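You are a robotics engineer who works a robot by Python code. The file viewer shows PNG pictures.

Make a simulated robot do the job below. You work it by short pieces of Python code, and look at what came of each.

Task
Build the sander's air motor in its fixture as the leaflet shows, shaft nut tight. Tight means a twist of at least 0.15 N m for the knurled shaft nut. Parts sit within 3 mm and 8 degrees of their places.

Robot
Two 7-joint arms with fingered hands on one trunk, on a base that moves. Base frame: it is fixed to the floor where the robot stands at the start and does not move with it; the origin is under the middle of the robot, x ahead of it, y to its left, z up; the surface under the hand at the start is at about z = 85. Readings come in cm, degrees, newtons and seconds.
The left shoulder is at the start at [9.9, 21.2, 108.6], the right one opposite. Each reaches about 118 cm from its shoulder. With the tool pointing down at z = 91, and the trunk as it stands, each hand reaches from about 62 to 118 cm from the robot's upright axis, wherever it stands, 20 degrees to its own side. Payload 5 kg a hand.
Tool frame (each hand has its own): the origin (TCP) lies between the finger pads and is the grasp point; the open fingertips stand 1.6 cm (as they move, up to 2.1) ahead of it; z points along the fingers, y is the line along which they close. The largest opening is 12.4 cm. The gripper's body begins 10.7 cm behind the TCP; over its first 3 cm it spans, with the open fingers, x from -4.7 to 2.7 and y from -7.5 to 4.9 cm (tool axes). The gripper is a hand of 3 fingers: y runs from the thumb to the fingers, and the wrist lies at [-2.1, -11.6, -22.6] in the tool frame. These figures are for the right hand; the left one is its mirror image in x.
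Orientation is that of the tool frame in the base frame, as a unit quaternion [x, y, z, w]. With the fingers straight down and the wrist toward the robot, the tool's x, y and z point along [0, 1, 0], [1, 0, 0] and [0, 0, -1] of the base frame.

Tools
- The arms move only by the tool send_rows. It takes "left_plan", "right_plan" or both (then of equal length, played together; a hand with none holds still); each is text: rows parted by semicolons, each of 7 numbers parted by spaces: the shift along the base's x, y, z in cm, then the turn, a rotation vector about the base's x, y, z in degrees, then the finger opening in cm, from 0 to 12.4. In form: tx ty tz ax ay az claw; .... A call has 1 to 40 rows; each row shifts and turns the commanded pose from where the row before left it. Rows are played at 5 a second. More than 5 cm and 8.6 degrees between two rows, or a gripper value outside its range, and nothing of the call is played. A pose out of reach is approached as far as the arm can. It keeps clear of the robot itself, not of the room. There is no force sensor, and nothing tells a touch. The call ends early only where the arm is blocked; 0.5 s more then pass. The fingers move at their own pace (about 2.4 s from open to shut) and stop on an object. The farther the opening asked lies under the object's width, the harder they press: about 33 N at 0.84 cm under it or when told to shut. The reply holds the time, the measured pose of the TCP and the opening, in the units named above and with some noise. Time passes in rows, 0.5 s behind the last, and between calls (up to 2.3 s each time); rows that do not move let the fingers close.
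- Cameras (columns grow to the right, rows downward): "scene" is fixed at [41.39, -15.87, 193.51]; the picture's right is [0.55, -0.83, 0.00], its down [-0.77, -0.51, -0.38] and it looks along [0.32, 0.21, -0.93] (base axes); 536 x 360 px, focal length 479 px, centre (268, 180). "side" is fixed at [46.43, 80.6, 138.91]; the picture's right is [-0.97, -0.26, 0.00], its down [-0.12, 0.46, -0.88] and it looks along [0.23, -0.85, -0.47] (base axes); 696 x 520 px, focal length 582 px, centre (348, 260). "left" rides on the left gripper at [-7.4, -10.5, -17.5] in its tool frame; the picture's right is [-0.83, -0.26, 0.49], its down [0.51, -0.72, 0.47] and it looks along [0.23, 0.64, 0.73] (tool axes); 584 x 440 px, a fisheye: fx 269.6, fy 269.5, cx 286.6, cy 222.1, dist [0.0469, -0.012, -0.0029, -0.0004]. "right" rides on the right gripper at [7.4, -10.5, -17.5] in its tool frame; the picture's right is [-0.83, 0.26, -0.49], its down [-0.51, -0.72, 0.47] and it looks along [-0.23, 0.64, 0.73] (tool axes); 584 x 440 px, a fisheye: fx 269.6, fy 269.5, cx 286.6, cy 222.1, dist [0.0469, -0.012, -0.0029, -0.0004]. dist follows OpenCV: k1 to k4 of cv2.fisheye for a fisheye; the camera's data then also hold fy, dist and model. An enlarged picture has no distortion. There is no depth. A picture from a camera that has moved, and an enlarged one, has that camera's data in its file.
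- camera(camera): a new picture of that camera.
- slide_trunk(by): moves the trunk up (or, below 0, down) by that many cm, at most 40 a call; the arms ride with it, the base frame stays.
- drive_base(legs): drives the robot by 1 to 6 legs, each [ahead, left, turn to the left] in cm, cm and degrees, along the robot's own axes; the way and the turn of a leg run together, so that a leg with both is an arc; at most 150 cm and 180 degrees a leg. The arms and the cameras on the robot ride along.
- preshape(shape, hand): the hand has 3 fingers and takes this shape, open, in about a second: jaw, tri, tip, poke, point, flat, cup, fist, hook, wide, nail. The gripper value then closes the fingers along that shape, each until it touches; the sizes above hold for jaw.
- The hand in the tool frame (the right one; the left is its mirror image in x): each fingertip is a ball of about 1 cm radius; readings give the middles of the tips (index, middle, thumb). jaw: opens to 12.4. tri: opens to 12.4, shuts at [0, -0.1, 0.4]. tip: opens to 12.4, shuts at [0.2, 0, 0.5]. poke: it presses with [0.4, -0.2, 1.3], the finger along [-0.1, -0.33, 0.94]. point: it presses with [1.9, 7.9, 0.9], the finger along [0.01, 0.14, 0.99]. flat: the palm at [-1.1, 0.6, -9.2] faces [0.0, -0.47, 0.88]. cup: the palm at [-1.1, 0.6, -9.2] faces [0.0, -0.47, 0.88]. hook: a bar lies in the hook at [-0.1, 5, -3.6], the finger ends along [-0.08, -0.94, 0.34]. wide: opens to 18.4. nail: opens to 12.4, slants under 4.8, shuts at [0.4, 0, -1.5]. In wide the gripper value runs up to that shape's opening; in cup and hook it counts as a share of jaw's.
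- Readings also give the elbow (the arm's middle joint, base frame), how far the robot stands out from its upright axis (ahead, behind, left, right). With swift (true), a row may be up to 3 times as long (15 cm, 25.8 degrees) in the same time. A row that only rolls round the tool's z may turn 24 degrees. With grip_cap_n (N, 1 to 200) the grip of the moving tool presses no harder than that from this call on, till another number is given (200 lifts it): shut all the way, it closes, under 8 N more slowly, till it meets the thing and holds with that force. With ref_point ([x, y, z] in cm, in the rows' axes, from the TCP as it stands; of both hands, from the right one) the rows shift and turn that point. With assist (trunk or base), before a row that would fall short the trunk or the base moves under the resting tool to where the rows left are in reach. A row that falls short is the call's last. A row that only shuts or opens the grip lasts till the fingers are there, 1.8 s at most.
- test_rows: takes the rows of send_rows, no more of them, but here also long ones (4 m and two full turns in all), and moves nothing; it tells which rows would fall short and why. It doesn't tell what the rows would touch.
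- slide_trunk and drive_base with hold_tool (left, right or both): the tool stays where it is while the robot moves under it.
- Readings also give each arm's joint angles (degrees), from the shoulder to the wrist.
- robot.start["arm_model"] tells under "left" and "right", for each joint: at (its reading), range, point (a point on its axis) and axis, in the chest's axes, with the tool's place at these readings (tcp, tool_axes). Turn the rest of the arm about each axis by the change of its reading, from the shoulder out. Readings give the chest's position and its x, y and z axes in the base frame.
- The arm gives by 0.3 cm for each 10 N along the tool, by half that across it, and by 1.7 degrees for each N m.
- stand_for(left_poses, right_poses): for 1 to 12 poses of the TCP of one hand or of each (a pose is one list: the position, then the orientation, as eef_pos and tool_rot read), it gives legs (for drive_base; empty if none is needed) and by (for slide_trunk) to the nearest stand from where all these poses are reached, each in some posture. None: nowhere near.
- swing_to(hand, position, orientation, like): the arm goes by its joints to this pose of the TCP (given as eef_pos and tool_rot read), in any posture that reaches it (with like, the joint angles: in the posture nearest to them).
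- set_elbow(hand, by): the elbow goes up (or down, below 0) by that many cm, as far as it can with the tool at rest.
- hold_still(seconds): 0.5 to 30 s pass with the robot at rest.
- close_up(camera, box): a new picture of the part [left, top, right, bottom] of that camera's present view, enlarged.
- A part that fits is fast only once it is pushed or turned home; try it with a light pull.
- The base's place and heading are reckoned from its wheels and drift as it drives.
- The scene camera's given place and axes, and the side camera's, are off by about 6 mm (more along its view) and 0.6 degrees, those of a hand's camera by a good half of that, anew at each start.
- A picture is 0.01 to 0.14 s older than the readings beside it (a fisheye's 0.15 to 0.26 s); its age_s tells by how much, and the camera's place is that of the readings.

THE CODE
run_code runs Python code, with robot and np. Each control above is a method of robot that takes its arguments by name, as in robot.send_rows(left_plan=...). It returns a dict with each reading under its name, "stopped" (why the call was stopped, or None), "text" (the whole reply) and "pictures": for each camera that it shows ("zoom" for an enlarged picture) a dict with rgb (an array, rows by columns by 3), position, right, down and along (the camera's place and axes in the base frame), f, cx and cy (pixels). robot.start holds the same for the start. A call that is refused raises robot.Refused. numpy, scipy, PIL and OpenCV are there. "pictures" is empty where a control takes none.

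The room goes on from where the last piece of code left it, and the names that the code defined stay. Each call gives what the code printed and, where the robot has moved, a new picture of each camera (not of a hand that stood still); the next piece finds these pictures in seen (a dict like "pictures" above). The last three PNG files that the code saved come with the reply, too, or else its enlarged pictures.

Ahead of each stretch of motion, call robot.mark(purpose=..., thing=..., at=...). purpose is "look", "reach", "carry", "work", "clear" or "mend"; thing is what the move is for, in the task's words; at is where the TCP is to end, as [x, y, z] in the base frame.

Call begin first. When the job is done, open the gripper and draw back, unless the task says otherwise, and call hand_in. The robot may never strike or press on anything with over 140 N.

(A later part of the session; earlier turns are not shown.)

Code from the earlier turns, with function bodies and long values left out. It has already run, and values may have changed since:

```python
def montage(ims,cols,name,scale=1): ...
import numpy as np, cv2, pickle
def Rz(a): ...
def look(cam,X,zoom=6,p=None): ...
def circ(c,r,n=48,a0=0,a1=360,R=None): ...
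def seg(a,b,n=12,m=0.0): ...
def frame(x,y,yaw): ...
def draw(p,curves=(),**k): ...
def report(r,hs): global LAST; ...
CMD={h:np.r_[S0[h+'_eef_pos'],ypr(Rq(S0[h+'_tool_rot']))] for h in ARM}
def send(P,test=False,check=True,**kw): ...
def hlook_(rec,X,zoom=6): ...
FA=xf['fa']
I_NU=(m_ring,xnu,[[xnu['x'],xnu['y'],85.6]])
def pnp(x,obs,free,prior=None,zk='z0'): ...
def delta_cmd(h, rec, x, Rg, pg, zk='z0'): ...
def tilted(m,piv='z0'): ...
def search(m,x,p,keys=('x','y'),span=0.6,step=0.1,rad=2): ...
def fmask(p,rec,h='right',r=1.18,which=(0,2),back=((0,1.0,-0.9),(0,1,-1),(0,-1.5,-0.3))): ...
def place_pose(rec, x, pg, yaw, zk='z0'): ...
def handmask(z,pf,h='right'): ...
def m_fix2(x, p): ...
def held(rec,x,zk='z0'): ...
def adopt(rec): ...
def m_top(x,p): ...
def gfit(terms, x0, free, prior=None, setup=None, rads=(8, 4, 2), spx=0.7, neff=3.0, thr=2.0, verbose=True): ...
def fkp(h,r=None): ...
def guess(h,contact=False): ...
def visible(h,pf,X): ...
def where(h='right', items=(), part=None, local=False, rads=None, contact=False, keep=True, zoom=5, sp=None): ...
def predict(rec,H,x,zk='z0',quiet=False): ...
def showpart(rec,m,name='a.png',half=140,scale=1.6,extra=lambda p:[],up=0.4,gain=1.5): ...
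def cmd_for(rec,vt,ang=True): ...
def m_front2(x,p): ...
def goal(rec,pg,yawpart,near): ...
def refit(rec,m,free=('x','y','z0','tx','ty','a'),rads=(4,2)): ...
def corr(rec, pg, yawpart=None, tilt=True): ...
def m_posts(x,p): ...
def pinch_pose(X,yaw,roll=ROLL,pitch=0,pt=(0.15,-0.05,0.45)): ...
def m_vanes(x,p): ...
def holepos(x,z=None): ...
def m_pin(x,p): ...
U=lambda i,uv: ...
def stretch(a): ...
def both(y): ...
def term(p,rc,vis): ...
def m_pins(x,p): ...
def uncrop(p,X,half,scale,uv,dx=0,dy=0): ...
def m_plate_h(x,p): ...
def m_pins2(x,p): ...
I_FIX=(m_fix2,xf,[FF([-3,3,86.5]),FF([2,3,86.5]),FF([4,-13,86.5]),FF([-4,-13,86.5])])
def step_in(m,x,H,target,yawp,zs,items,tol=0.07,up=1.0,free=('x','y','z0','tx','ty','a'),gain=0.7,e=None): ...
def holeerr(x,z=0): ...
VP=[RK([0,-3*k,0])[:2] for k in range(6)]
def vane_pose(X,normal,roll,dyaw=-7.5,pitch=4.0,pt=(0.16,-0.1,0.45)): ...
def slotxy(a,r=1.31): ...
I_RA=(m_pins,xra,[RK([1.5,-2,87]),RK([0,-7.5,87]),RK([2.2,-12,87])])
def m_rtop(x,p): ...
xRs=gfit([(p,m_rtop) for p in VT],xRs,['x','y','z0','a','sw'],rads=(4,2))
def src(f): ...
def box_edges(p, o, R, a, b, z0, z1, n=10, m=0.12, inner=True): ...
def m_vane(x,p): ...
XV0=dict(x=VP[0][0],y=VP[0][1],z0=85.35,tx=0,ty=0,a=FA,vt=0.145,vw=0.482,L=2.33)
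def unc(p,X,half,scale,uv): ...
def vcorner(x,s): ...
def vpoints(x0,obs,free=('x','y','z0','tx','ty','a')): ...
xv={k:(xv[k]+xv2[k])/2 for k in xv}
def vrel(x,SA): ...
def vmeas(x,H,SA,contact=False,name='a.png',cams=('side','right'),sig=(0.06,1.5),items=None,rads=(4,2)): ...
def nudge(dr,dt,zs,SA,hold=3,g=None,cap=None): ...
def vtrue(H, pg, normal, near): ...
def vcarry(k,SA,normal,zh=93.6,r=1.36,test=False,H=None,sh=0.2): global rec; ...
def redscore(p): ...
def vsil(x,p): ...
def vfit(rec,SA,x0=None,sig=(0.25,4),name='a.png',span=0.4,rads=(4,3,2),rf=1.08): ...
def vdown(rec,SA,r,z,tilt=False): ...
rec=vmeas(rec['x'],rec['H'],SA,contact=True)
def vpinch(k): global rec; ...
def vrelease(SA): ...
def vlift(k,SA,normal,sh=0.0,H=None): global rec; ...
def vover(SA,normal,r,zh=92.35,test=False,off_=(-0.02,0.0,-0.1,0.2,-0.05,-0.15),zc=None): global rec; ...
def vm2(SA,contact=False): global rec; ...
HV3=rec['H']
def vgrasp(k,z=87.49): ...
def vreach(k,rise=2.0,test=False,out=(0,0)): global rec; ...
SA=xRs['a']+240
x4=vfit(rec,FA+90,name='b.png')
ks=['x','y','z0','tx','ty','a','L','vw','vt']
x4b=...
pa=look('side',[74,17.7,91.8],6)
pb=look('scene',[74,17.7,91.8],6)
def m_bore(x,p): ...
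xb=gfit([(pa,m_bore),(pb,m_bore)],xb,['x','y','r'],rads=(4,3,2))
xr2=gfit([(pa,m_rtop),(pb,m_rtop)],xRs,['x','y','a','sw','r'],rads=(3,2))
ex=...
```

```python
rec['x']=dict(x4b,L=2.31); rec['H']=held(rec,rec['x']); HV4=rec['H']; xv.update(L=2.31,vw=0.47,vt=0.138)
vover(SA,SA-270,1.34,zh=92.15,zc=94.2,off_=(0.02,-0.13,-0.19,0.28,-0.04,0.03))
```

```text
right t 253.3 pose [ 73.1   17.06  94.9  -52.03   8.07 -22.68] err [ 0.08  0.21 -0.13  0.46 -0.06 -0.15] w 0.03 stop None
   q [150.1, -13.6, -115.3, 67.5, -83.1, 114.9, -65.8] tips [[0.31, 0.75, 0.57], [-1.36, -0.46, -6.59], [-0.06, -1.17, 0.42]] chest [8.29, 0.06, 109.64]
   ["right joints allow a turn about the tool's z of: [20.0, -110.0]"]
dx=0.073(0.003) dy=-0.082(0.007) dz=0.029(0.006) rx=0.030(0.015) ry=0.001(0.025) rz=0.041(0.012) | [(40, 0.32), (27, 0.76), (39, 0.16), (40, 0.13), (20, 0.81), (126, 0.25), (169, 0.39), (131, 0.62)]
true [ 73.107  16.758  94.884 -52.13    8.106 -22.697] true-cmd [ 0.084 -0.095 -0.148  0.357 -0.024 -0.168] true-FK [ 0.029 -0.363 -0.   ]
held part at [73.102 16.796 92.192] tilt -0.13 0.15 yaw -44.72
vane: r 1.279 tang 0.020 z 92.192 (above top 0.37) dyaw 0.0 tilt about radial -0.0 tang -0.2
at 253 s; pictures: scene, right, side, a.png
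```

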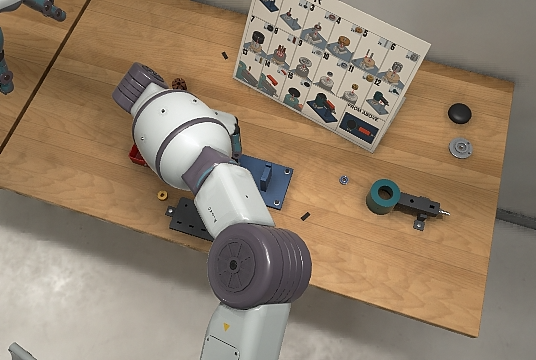

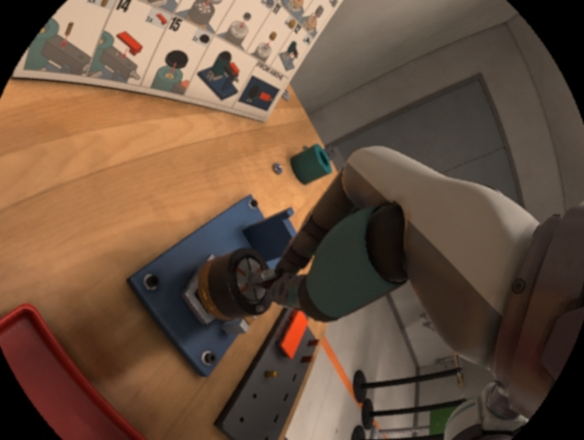

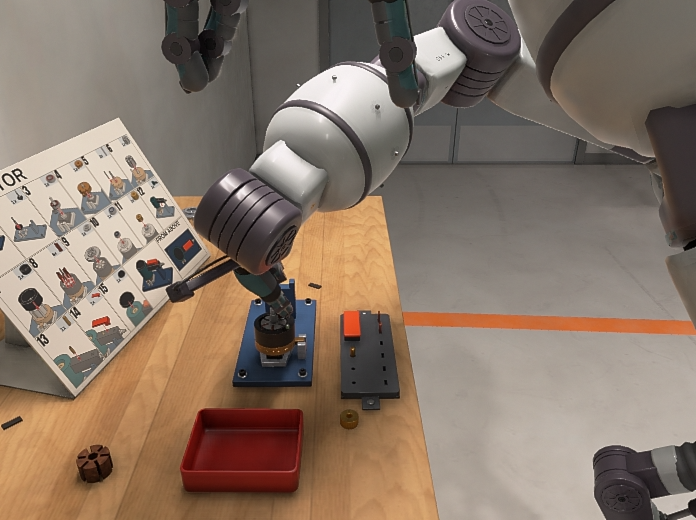

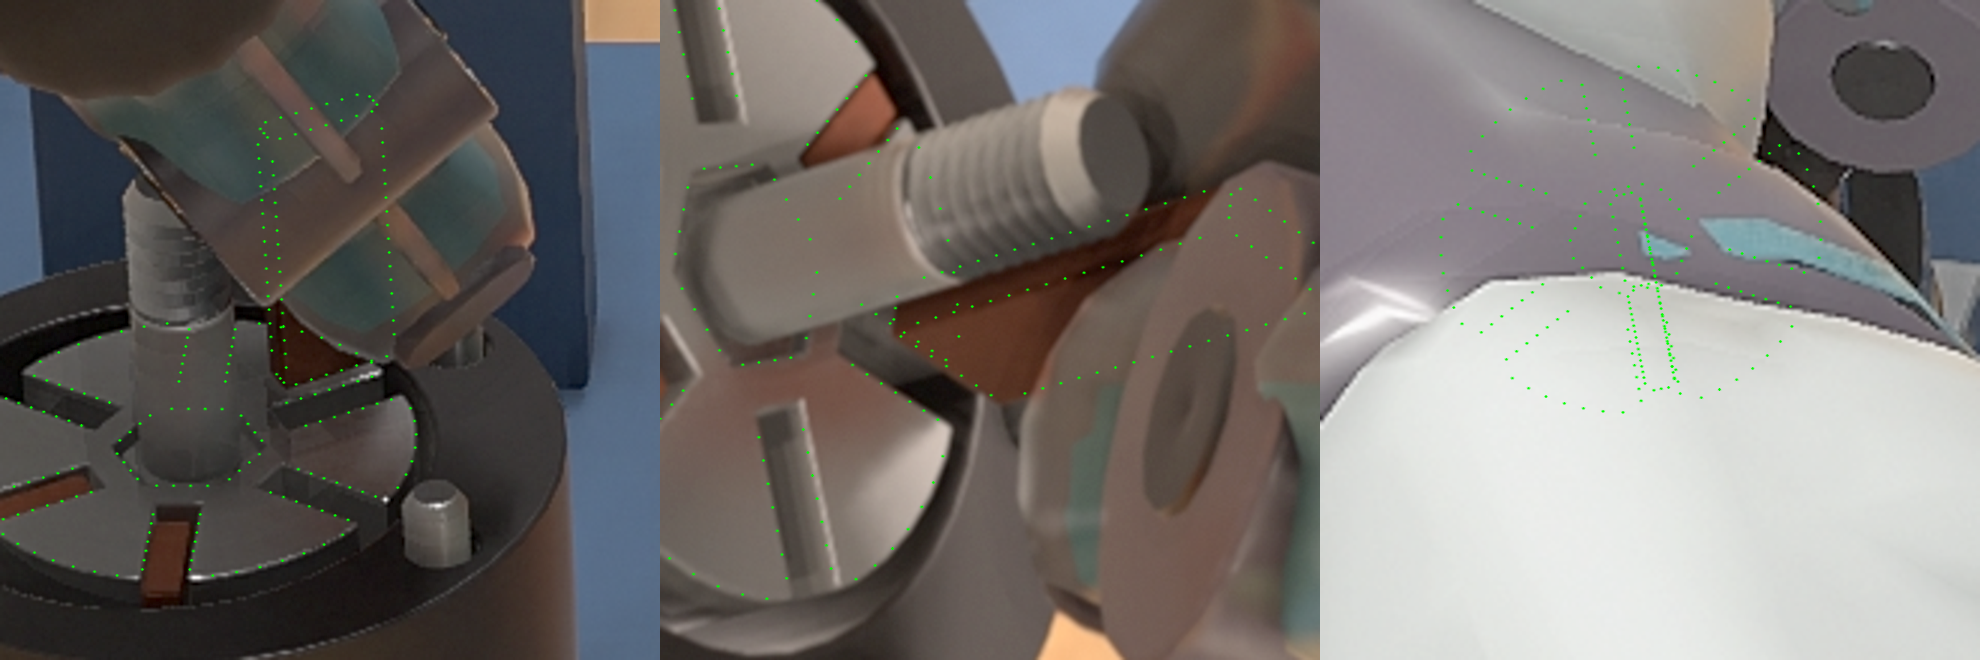

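```python
nudge(0.02,0.0,[-0.1,-0.22,-0.29],SA,hold=2)
d=vm2(SA)
```

```text
right t 254.4 pose [ 73.    17.02  94.5  -52.03   8.07 -22.68] err [-0.01  0.18 -0.24  0.46 -0.06 -0.15] w 0.03 stop None
   q [149.9, -13.6, -115.4, 67.6, -83.2, 114.8, -65.6] tips [[0.31, 0.75, 0.57], [-1.36, -0.46, -6.59], [0.1, -1.08, 0.41]] chest [8.29, 0.06, 109.64]
   ["right joints allow a turn about the tool's z of: [20.0, -110.0]"]
dx=0.012(0.003) dy=0.010(0.007) dz=-0.030(0.007) rx=0.017(0.021) ry=0.001(0.024) rz=0.002(0.022) | [(41, 0.36), (27, 0.65), (39, 0.24), (33, 0.31), (20, 0.47), (127, 0.54)]
true [ 73.112  16.747  94.561 -52.191   8.084 -22.752] true-cmd [ 0.102 -0.092 -0.181  0.295 -0.046 -0.223] true-FK [ 0.032 -0.343 -0.026]
vane: r 1.287 tang 0.030 z 91.869 (above top 0.05) dyaw -0.0 tilt about radial -0.0 tang -0.2
at 254 s; pictures: scene, right, side, a.png
```

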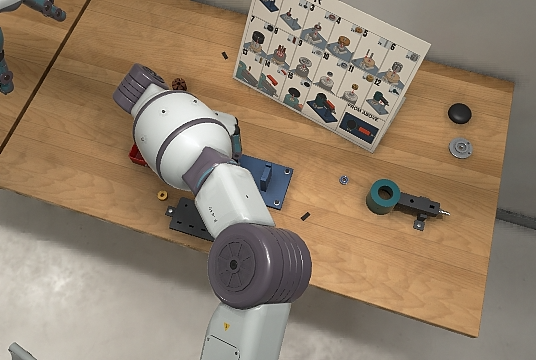

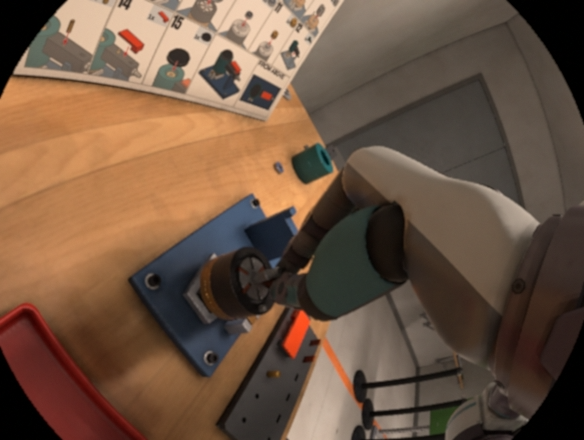

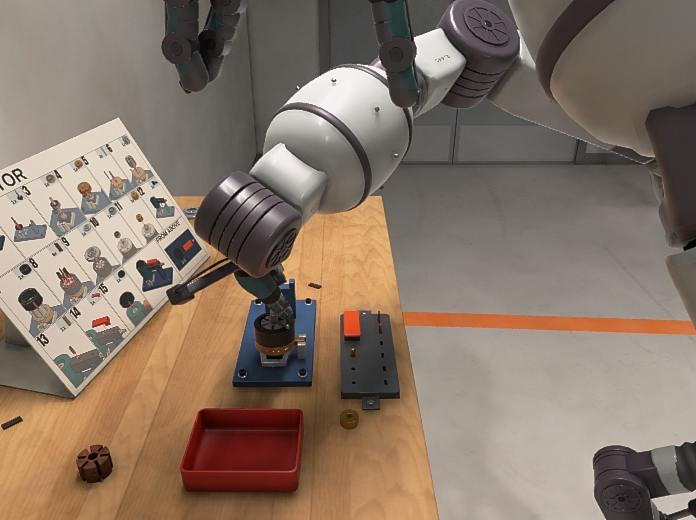

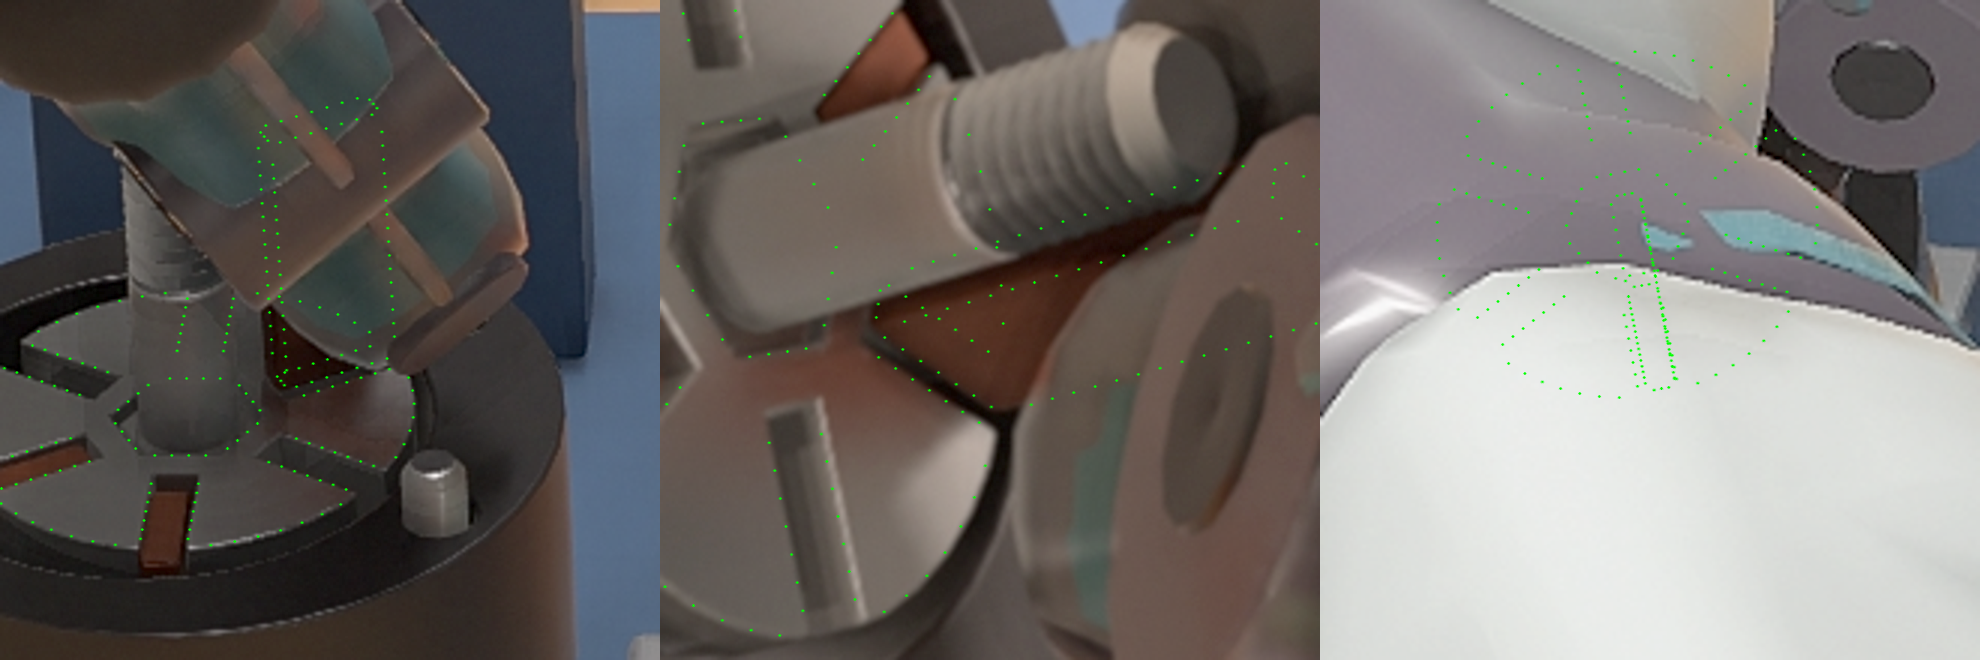

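```python
nudge(0.015,-0.01,[-0.08,-0.18,-0.26],SA,hold=2)
d=vm2(SA,True)
```

```text
right t 255.5 pose [ 73.13  16.96  94.25 -52.03   8.07 -22.68] err [ 0.14  0.12 -0.23  0.46 -0.06 -0.15] w 0.03 stop None
   q [149.7, -13.6, -115.5, 67.6, -83.3, 114.7, -65.5] tips [[0.31, 0.75, 0.57], [-1.36, -0.46, -6.59], [0.1, -1.08, 0.41]] chest [8.29, 0.06, 109.64]
   ["right joints allow a turn about the tool's z of: [20.0, -110.0]"]
dx=-0.059(0.003) dy=0.041(0.007) dz=0.041(0.007) rx=0.014(0.022) ry=-0.006(0.024) rz=-0.050(0.022) | [(40, 0.22), (28, 0.65), (34, 0.18), (26, 0.19), (20, 0.6), (122, 0.59)]
true [ 73.101  16.75   94.344 -52.142   8.076 -22.682] true-cmd [ 0.11  -0.085 -0.137  0.345 -0.055 -0.153] true-FK [-0.028 -0.301  0.015]
vane: r 1.289 tang 0.020 z 91.653 (above top -0.17) dyaw 0.0 tilt about radial -0.0 tang -0.2
at 256 s; pictures: scene, side, a.png
```

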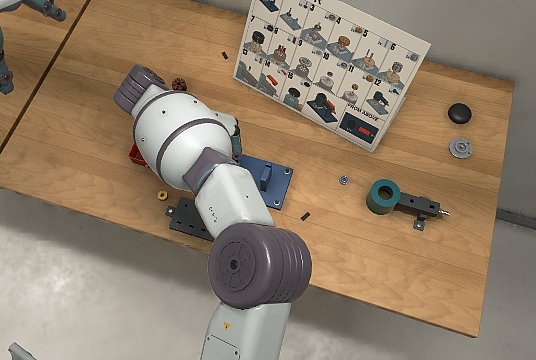

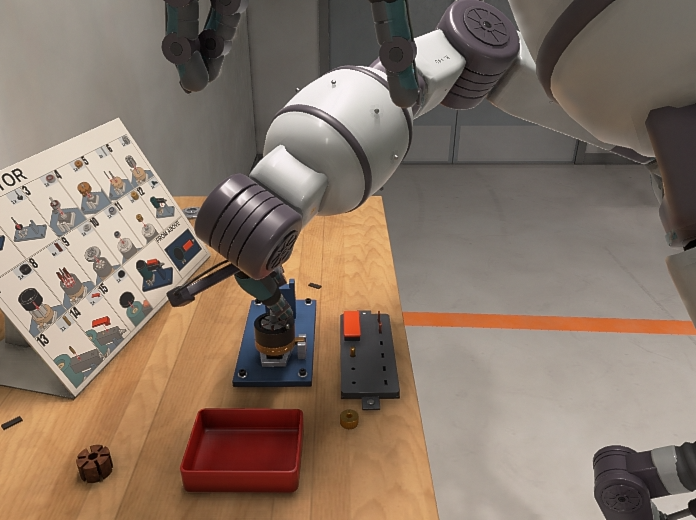

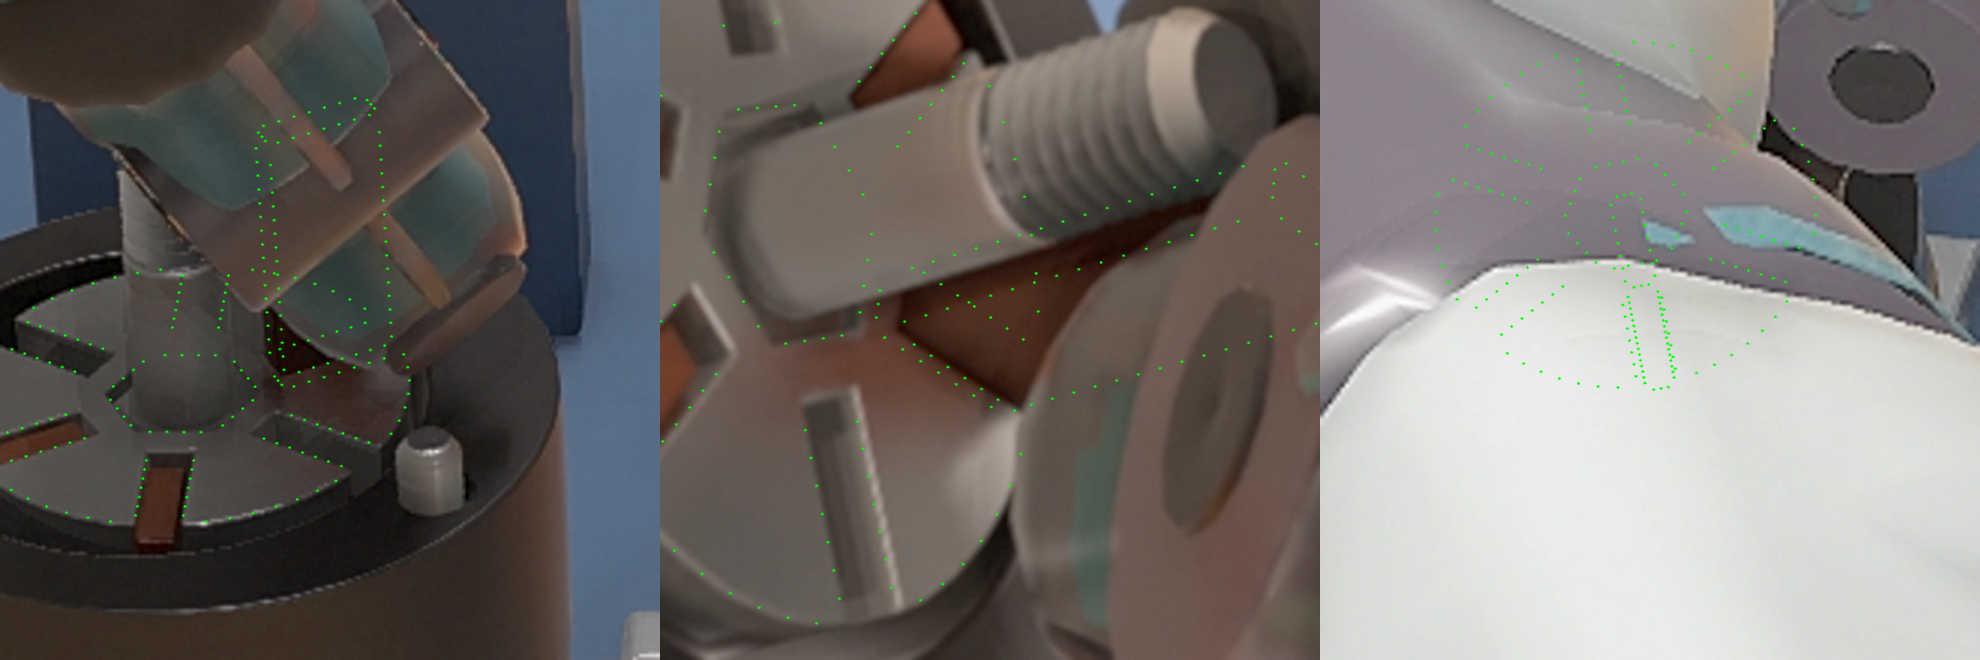

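```python
nudge(0.01,0.0,[-0.12,-0.24,-0.32],SA,hold=1)
vrelease(SA)
```

```text
right t 256.4 pose [ 73.17  16.93  93.95 -52.03   8.07 -22.68] err [ 0.19  0.1  -0.21  0.46 -0.06 -0.15] w 0.03 stop None
   q [149.5, -13.6, -115.6, 67.7, -83.3, 114.6, -65.3] tips [[0.31, 0.75, 0.57], [-1.36, -0.46, -6.59], [0.1, -1.08, 0.41]] chest [8.3, 0.06, 109.64]
   ["right joints allow a turn about the tool's z of: [20.0, -110.0]"]
right t 258.6 pose [ 73.11  16.98  94.21 -52.03   8.07 -22.68] err [ 0.13  0.15 -0.15  0.46 -0.06 -0.15] w 0.94 stop None
   q [149.6, -13.6, -115.5, 67.6, -83.3, 114.7, -65.4] tips [[0.22, 1.58, 0.57], [-1.31, -0.35, -5.71], [0.02, -1.75, 0.42]] chest [8.29, 0.06, 109.64]
   ["right joints allow a turn about the tool's z of: [20.0, -110.0]"]
at 259 s; pictures: scene, right, side, a.png
```

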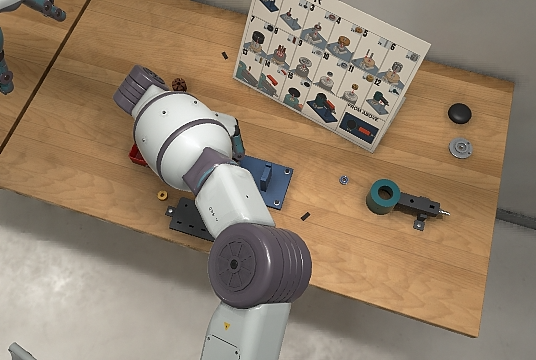

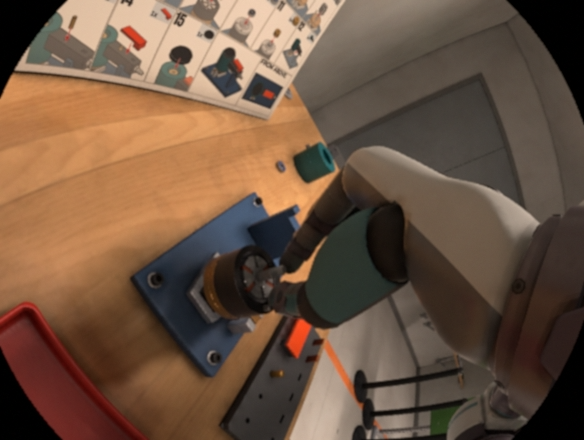

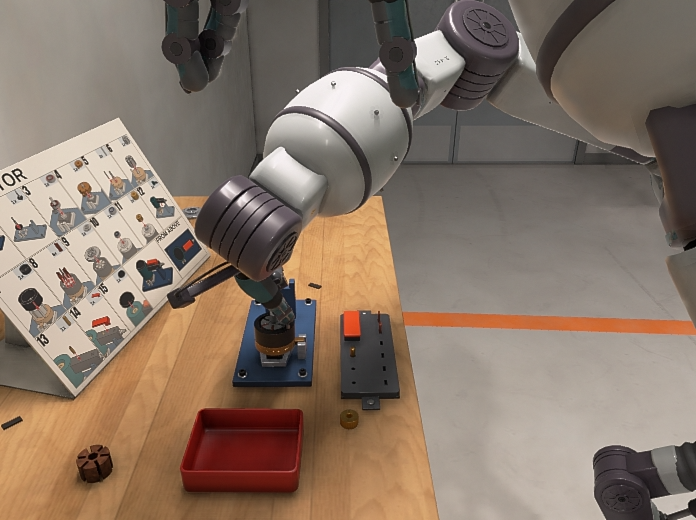

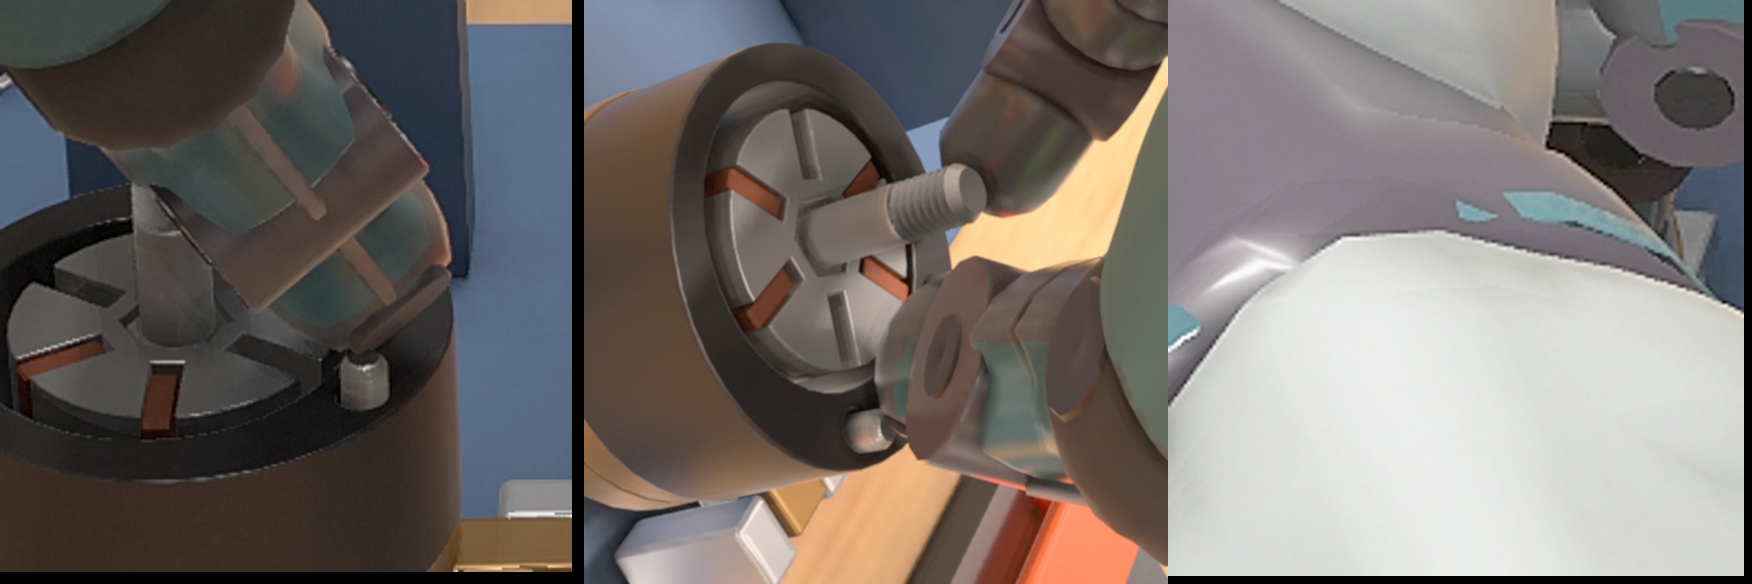

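```python
vreach(4,rise=2.2,out=(-0.25,-0.25))
```

```text
right t 262.1 pose [ 60.66   8.21  88.29   8.55   3.95 -22.21] err [ 0.19  0.06 -0.15  0.16 -0.05 -0.21] w 0.95 stop None
   q [147.4, 12.1, -107.7, 123.2, -116.5, 95.5, -83.9] tips [[0.22, 1.58, 0.57], [-1.31, -0.35, -5.71], [0.02, -1.75, 0.42]] chest [8.25, 0.05, 109.88]
   ["right joints allow a turn about the tool's z of: [280.0, -70.0]"]
dx=0.079(0.009) dy=0.063(0.004) dz=0.006(0.010) rx=0.028(0.028) ry=0.040(0.022) rz=-0.024(0.024) | [(3, 0.81), (12, 0.14), (11, 0.13), (68, 0.72), (63, 0.5), (63, 0.35), (17, 0.77)]
true [ 60.656   8.125  88.326   8.488   3.919 -22.201] true-cmd [ 0.185 -0.024 -0.117  0.104 -0.081 -0.201] true-FK [-0.002 -0.228 -0.033]
[[ 1.827 -0.242 87.825]
 [-1.498  0.071 87.811]]
at 262 s; pictures: scene, right, side, a.png
```

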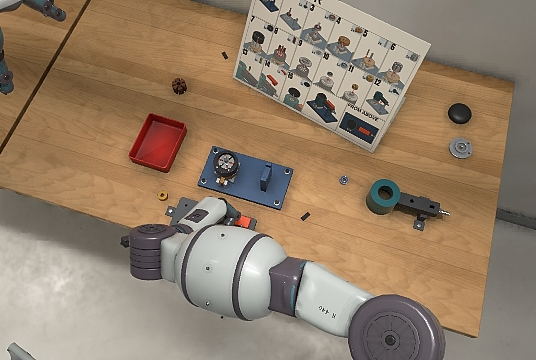

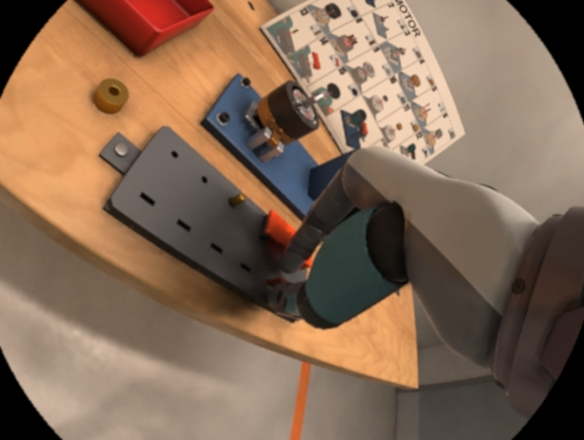

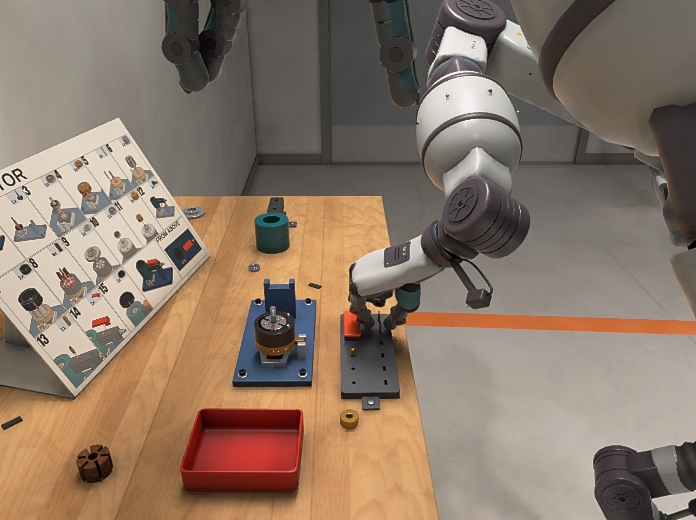

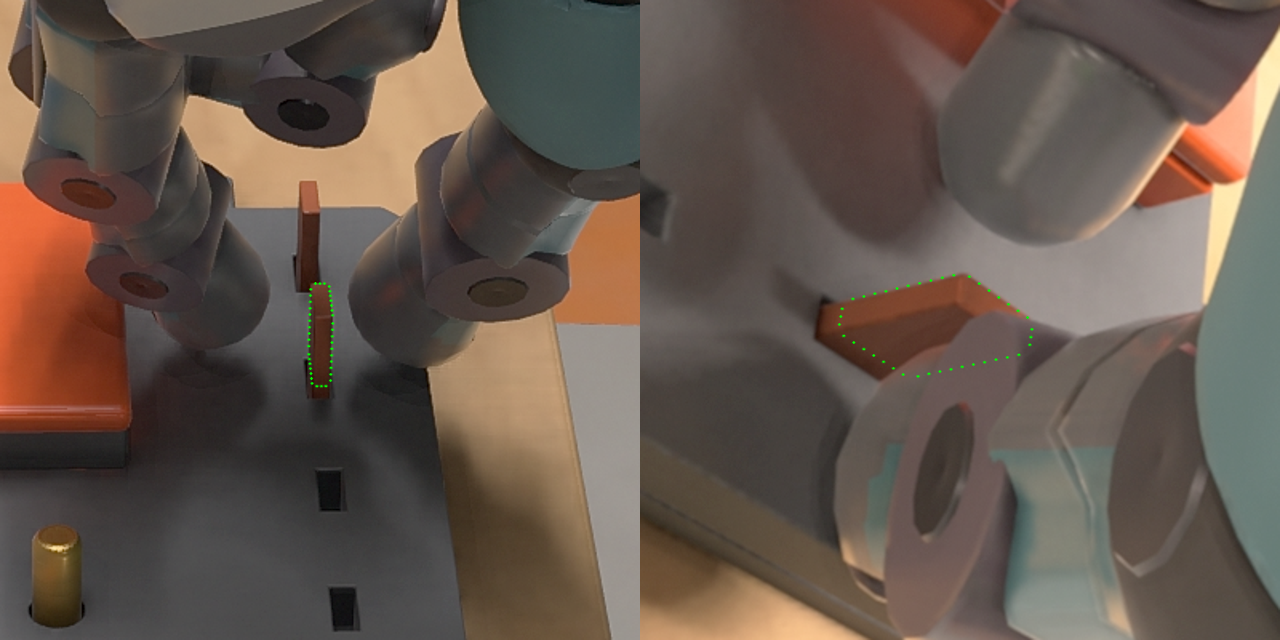

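```python
def vpinch(k):
    global rec
    c=cmd_for(rec,vgrasp(k,87.50)); c0=CMD['right'].copy(); c[3:]=c0[3:]; c[:2]=c0[:2]+0.5*(c-c0)[:2]
    Q=np.array([c0+(c-c0)*s for s in (0.6,1,1,1,1,1,1)])
    send({'right':(Q,np.array([1.2,0,0,0,0,0,0]))},grip_cap_n=4)
    rec=where('right',[I_RA,I_NU,I_FIX],local=True,sp=0.08,rads=(8,4,2),contact=True)
    T=np.array(LAST['right_fingertips'])[[0,2]]@rec['RT'].T+rec['p']; print((T-np.r_[VP[k],0])@Rz(FA))
    X=[*VP[k],87.3]; pa=look('side',X,6); pb=hlook_(rec,X); xk=dict(XV0,x=VP[k][0],y=VP[k][1],lo=1.0)
    montage([draw(p,m_vane(xk,p),X=X,half=130,scale=2,gain=1.4) for p in (pa,pb)],2,'a.png')
vpinch(4)
```

```text
right t 263.7 pose [ 60.6    8.23  87.94   8.58   4.11 -22.23] err [ 0.19  0.11 -0.16  0.19  0.11 -0.23] w 0.01 stop None
   q [147.1, 12.0, -108.0, 123.4, -116.9, 95.5, -83.6] tips [[0.4, 0.8, 0.55], [-1.31, -0.38, -6.49], [-0.04, -1.07, 0.32]] chest [8.24, 0.05, 109.88]
   ["right joints allow a turn about the tool's z of: [280.0, -70.0]"]
dx=0.053(0.010) dy=0.020(0.004) dz=0.074(0.012) rx=-0.003(0.032) ry=-0.045(0.025) rz=0.008(0.029) | [(4, 0.96), (8, 0.17), (5, 0.14), (68, 0.94), (49, 1.23), (46, 1.08), (16, 0.68)]
true [ 60.571   8.104  87.962   8.451   4.049 -22.124] true-cmd [ 0.158 -0.018 -0.138  0.068  0.049 -0.124] true-FK [ 0.051 -0.208  0.04 ]
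[[ 0.996  0.036 87.36 ]
 [-0.922 -0.031 87.606]]
at 264 s; pictures: scene, right, side, a.png
```

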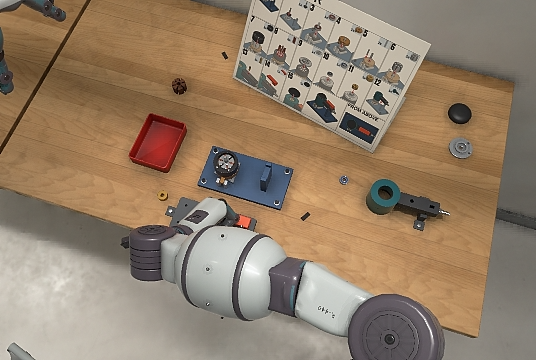

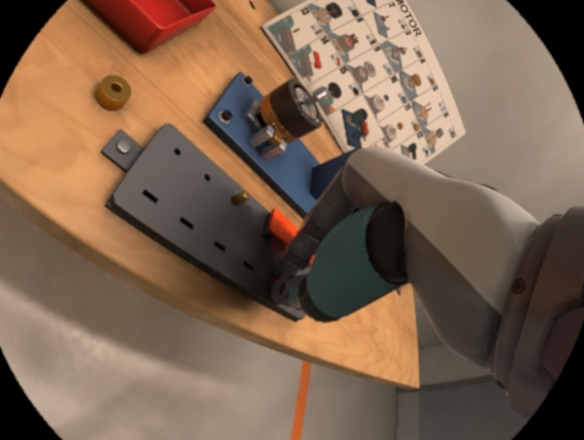

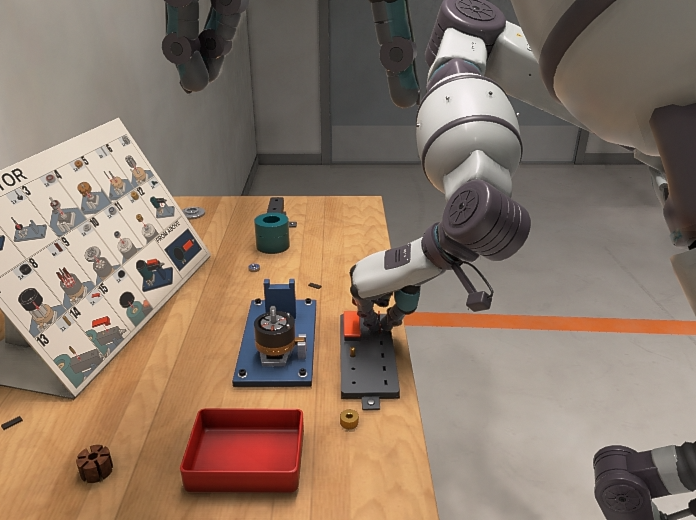

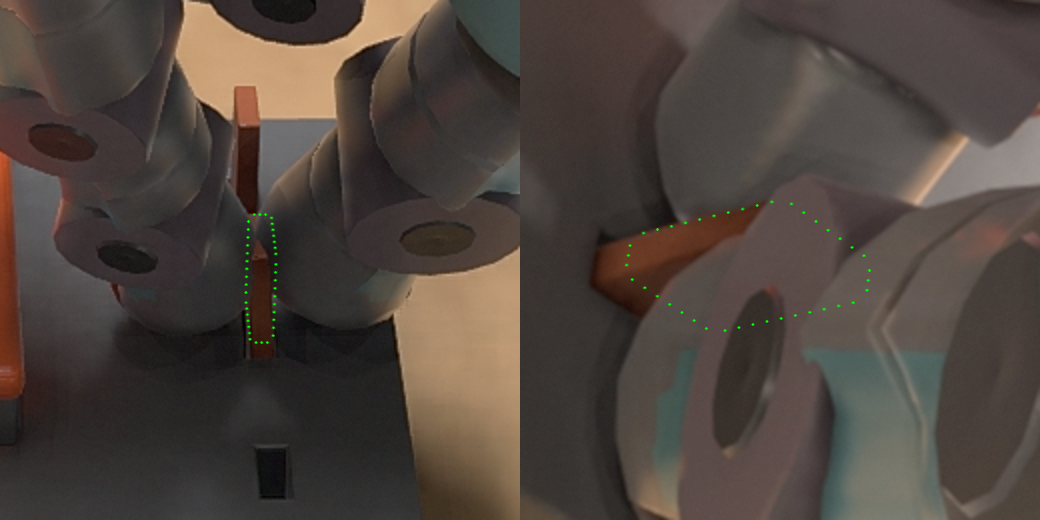

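```python
SA=xRs['a']+180
vlift(4,SA,SA-90,H=HV4)
xq=rec['x']; pv=rec['pv']; Xq=rec['X']
rec=where('right',[I_RA,I_NU,I_FIX],local=True,sp=0.08,rads=(5,3,2)); rec['x']=predict(rec,HV4,xv); rec['X']=Xq; pv[1]['R'],pv[1]['t']=rec['R'],rec['t']; rec['pv']=pv
x5=vfit(rec,FA+90,name='b.png')
montage([draw(p,m_vane(x5,p),X=rec['X'],half=100,scale=3.5,gain=1.4) for p in rec['pv']],2,'a.png')
vover(SA,SA-90,1.38,zh=92.15,zc=94.2,test=True)
```

```text
right t 266.0 pose [ 60.44   8.21  91.53   8.55   3.95 -22.21] err [ 0.03  0.09 -0.27  0.16 -0.05 -0.21] w 0.01 stop None
   q [149.5, 13.1, -105.2, 123.2, -113.7, 96.2, -86.0] tips [[0.4, 0.8, 0.55], [-1.31, -0.38, -6.49], [0.04, -1.11, 0.53]] chest [8.25, 0.04, 109.88]
   ["right joints allow a turn about the tool's z of: [280.0, -70.0]"]
dx=-0.042(0.010) dy=0.081(0.006) dz=-0.044(0.012) rx=-0.007(0.030) ry=-0.014(0.023) rz=0.015(0.023) | [(14, 0.16), (19, 0.14), (65, 1.23), (58, 0.26), (57, 0.29), (15, 0.28)]
true [ 60.56    8.164  91.629   8.472   3.946 -22.175] true-cmd [ 0.147  0.043 -0.171  0.089 -0.054 -0.175] true-FK [ 0.003 -0.106  0.012]
held part at [60.329  8.174 88.947] tilt -0.29 4.15 yaw 15.95
dx=-0.003(0.010) dy=0.002(0.005) dz=0.009(0.012) rx=-0.001(0.030) ry=0.006(0.024) rz=0.023(0.024) | [(2, 0.69), (14, 0.23), (19, 0.22), (64, 1.08), (59, 0.38), (58, 0.25), (13, 0.55)]
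true [ 60.557   8.166  91.638   8.495   3.94  -22.176] true-cmd [ 0.143  0.044 -0.162  0.112 -0.06  -0.176] true-FK [-0.    -0.104  0.021]
held part at [60.325  8.175 88.956] tilt -0.30 4.15 yaw 15.97
search (np.float64(-0.10000000000000009), np.float64(-0.07999999999999996)) 2760
x=60.212(0.010) y=8.068(0.017) z0=88.996(0.011) tx=-1.697(1.120) ty=5.710(0.866) a=16.009(0.674) | [(38, 0.44), (27, 0.24)]
in hand [ 0.944 -0.536  2.436]
vane: r -5.456 tang 15.911 z 88.996 (above top -2.82) dyaw -0.1 tilt about radial 6.0 tang 0.0
14 rows: ok
at 266 s; pictures: scene, right, side, a.png
```

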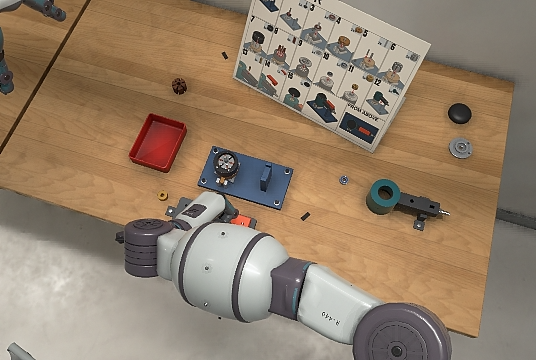

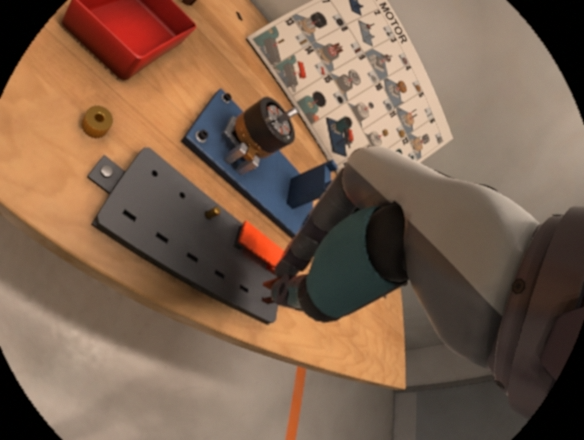

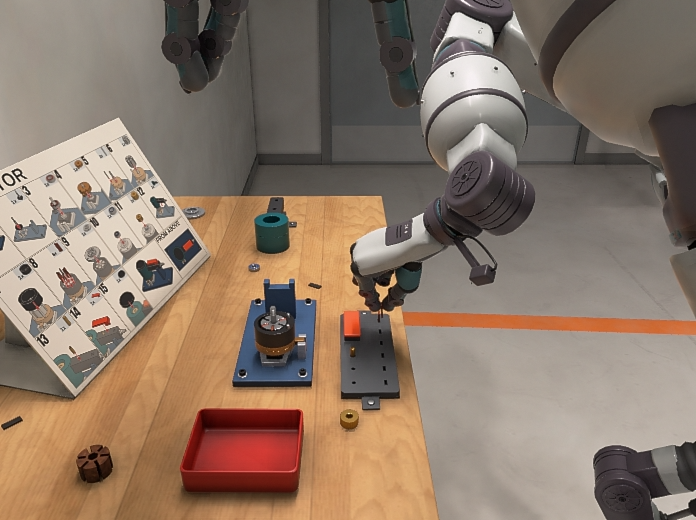

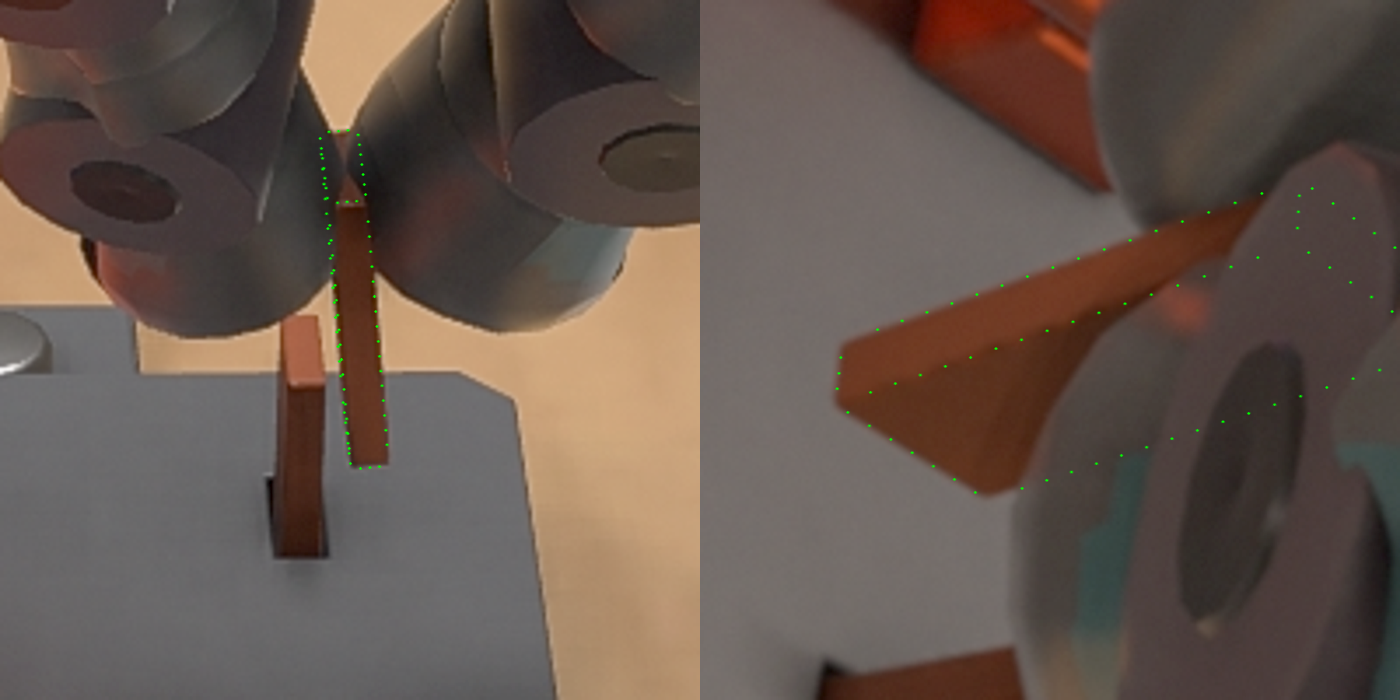

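```python
HV5=rec['H']
vover(SA,SA-90,1.38,zh=92.25,zc=94.3,off_=(0.02,0.0,-0.13,0.25,-0.04,-0.1))
```

```text
right t 269.9 pose [ 72.87  18.28  95.03  67.58   9.88 -21.42] err [ 0.21  0.13 -0.02  0.21  0.   -0.19] w 0.01 stop None
   q [143.7, 22.6, -102.7, 110.0, -120.2, 44.6, -146.3] tips [[0.37, 0.86, 0.62], [-1.32, -0.39, -6.43], [0.04, -1.11, 0.53]] chest [8.23, 0.03, 109.93]
   ["right joints allow a turn about the tool's z of: [340.0, -10.0]"]
dx=-0.025(0.008) dy=-0.028(0.006) dz=0.071(0.006) rx=0.102(0.029) ry=0.031(0.034) rz=0.033(0.026) | [(100, 0.56), (102, 0.58), (34, 0.38), (72, 0.8), (41, 0.49)]
true [ 72.679  18.141  94.971  67.61    9.961 -21.276] true-cmd [ 0.019 -0.008 -0.074  0.24   0.084 -0.046] true-FK [-0.063 -0.163  0.115]
held part at [72.654 18.069 92.305] tilt 0.13 0.00 yaw 75.23
vane: r 1.380 tang 0.001 z 92.305 (above top 0.49) dyaw -0.0 tilt about radial -0.1 tang -0.0
at 270 s; pictures: scene, right, side, a.png
```

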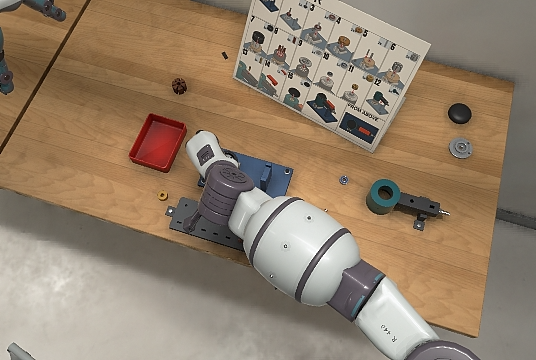

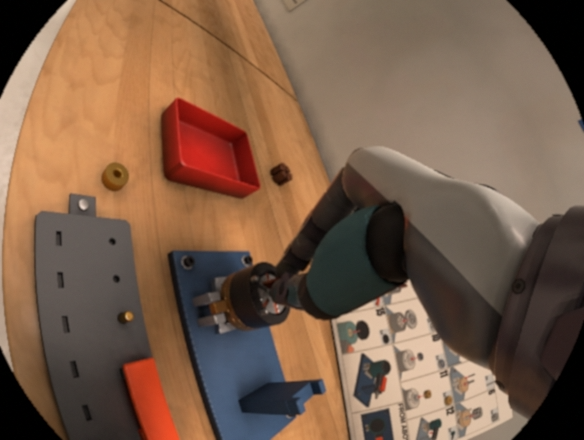

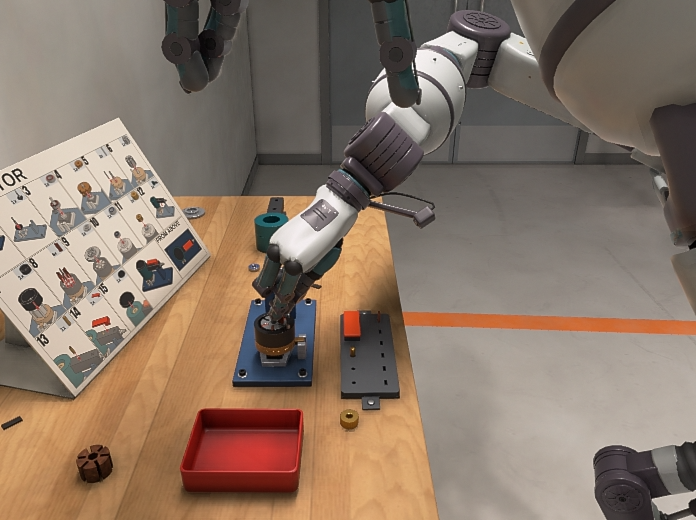

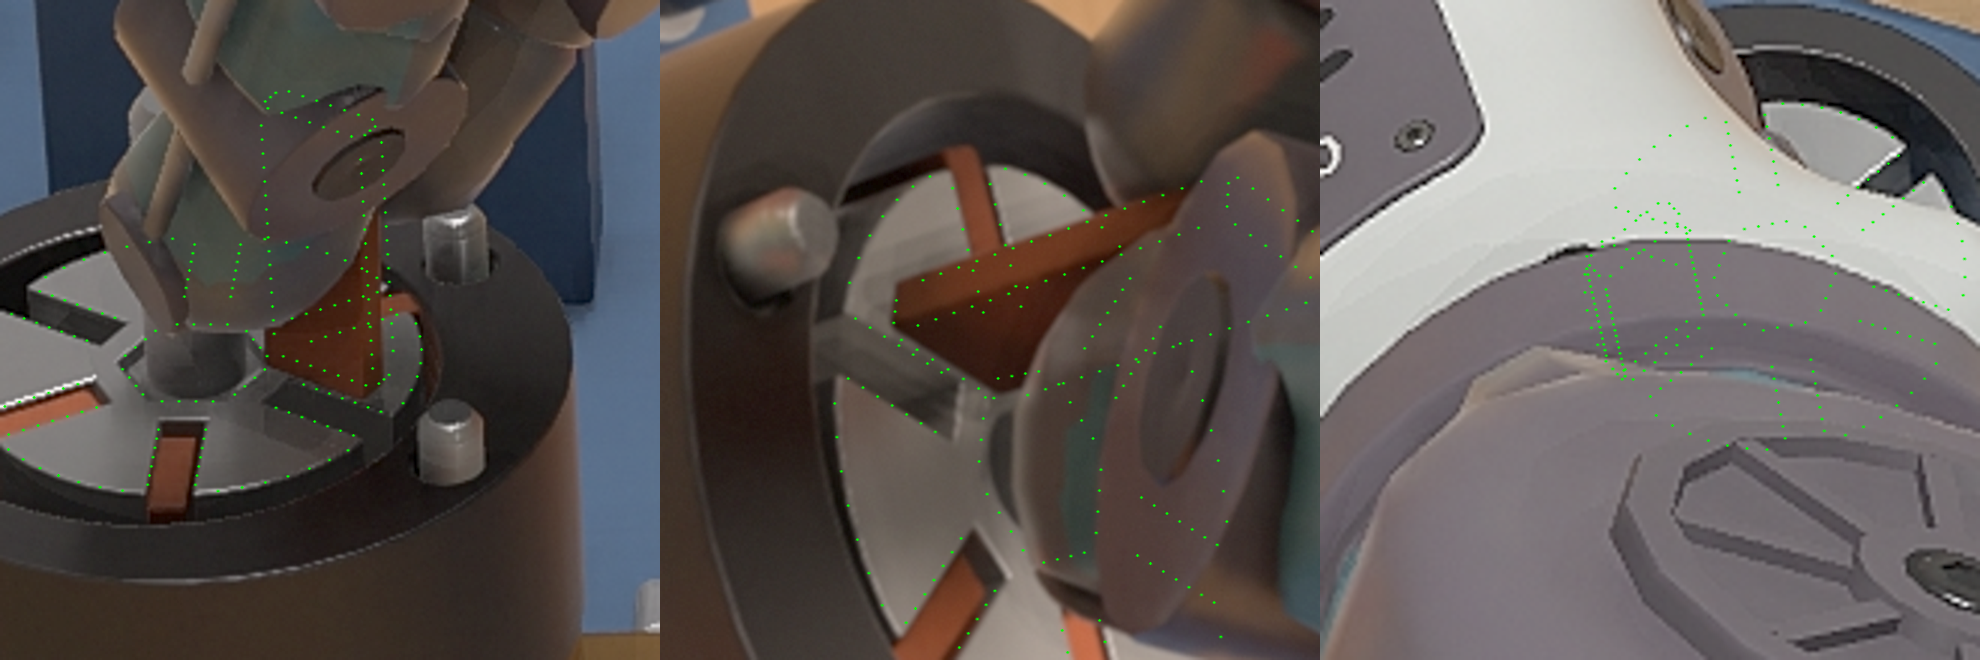

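```python
nudge(0.0,0.0,[-0.12,-0.28,-0.38],SA,hold=2)
d=vm2(SA)
```

```text
right t 271.0 pose [ 72.73  18.39  94.52  67.56   9.86 -21.3 ] err [ 0.07  0.24 -0.15  0.19 -0.02 -0.07] w 0.01 stop None
   q [143.7, 22.5, -103.3, 110.1, -120.9, 44.1, -145.6] tips [[0.37, 0.86, 0.62], [-1.32, -0.39, -6.43], [0.04, -1.11, 0.53]] chest [8.16, 0.05, 109.95]
   ["right joints allow a turn about the tool's z of: [340.0, -10.0]"]
dx=0.039(0.006) dy=-0.025(0.006) dz=-0.112(0.005) rx=0.014(0.026) ry=0.012(0.026) rz=0.026(0.020) | [(99, 0.52), (103, 0.53), (32, 0.36), (72, 0.83), (24, 0.59)]
true [ 72.686  18.141  94.469  67.573   9.892 -21.247] true-cmd [ 0.026 -0.008 -0.196  0.202  0.015 -0.017] true-FK [ 0.026 -0.225  0.017]
vane: r 1.376 tang 0.003 z 91.804 (above top -0.02) dyaw -0.0 tilt about radial -0.1 tang -0.1
at 271 s; pictures: scene, right, side, a.png
```

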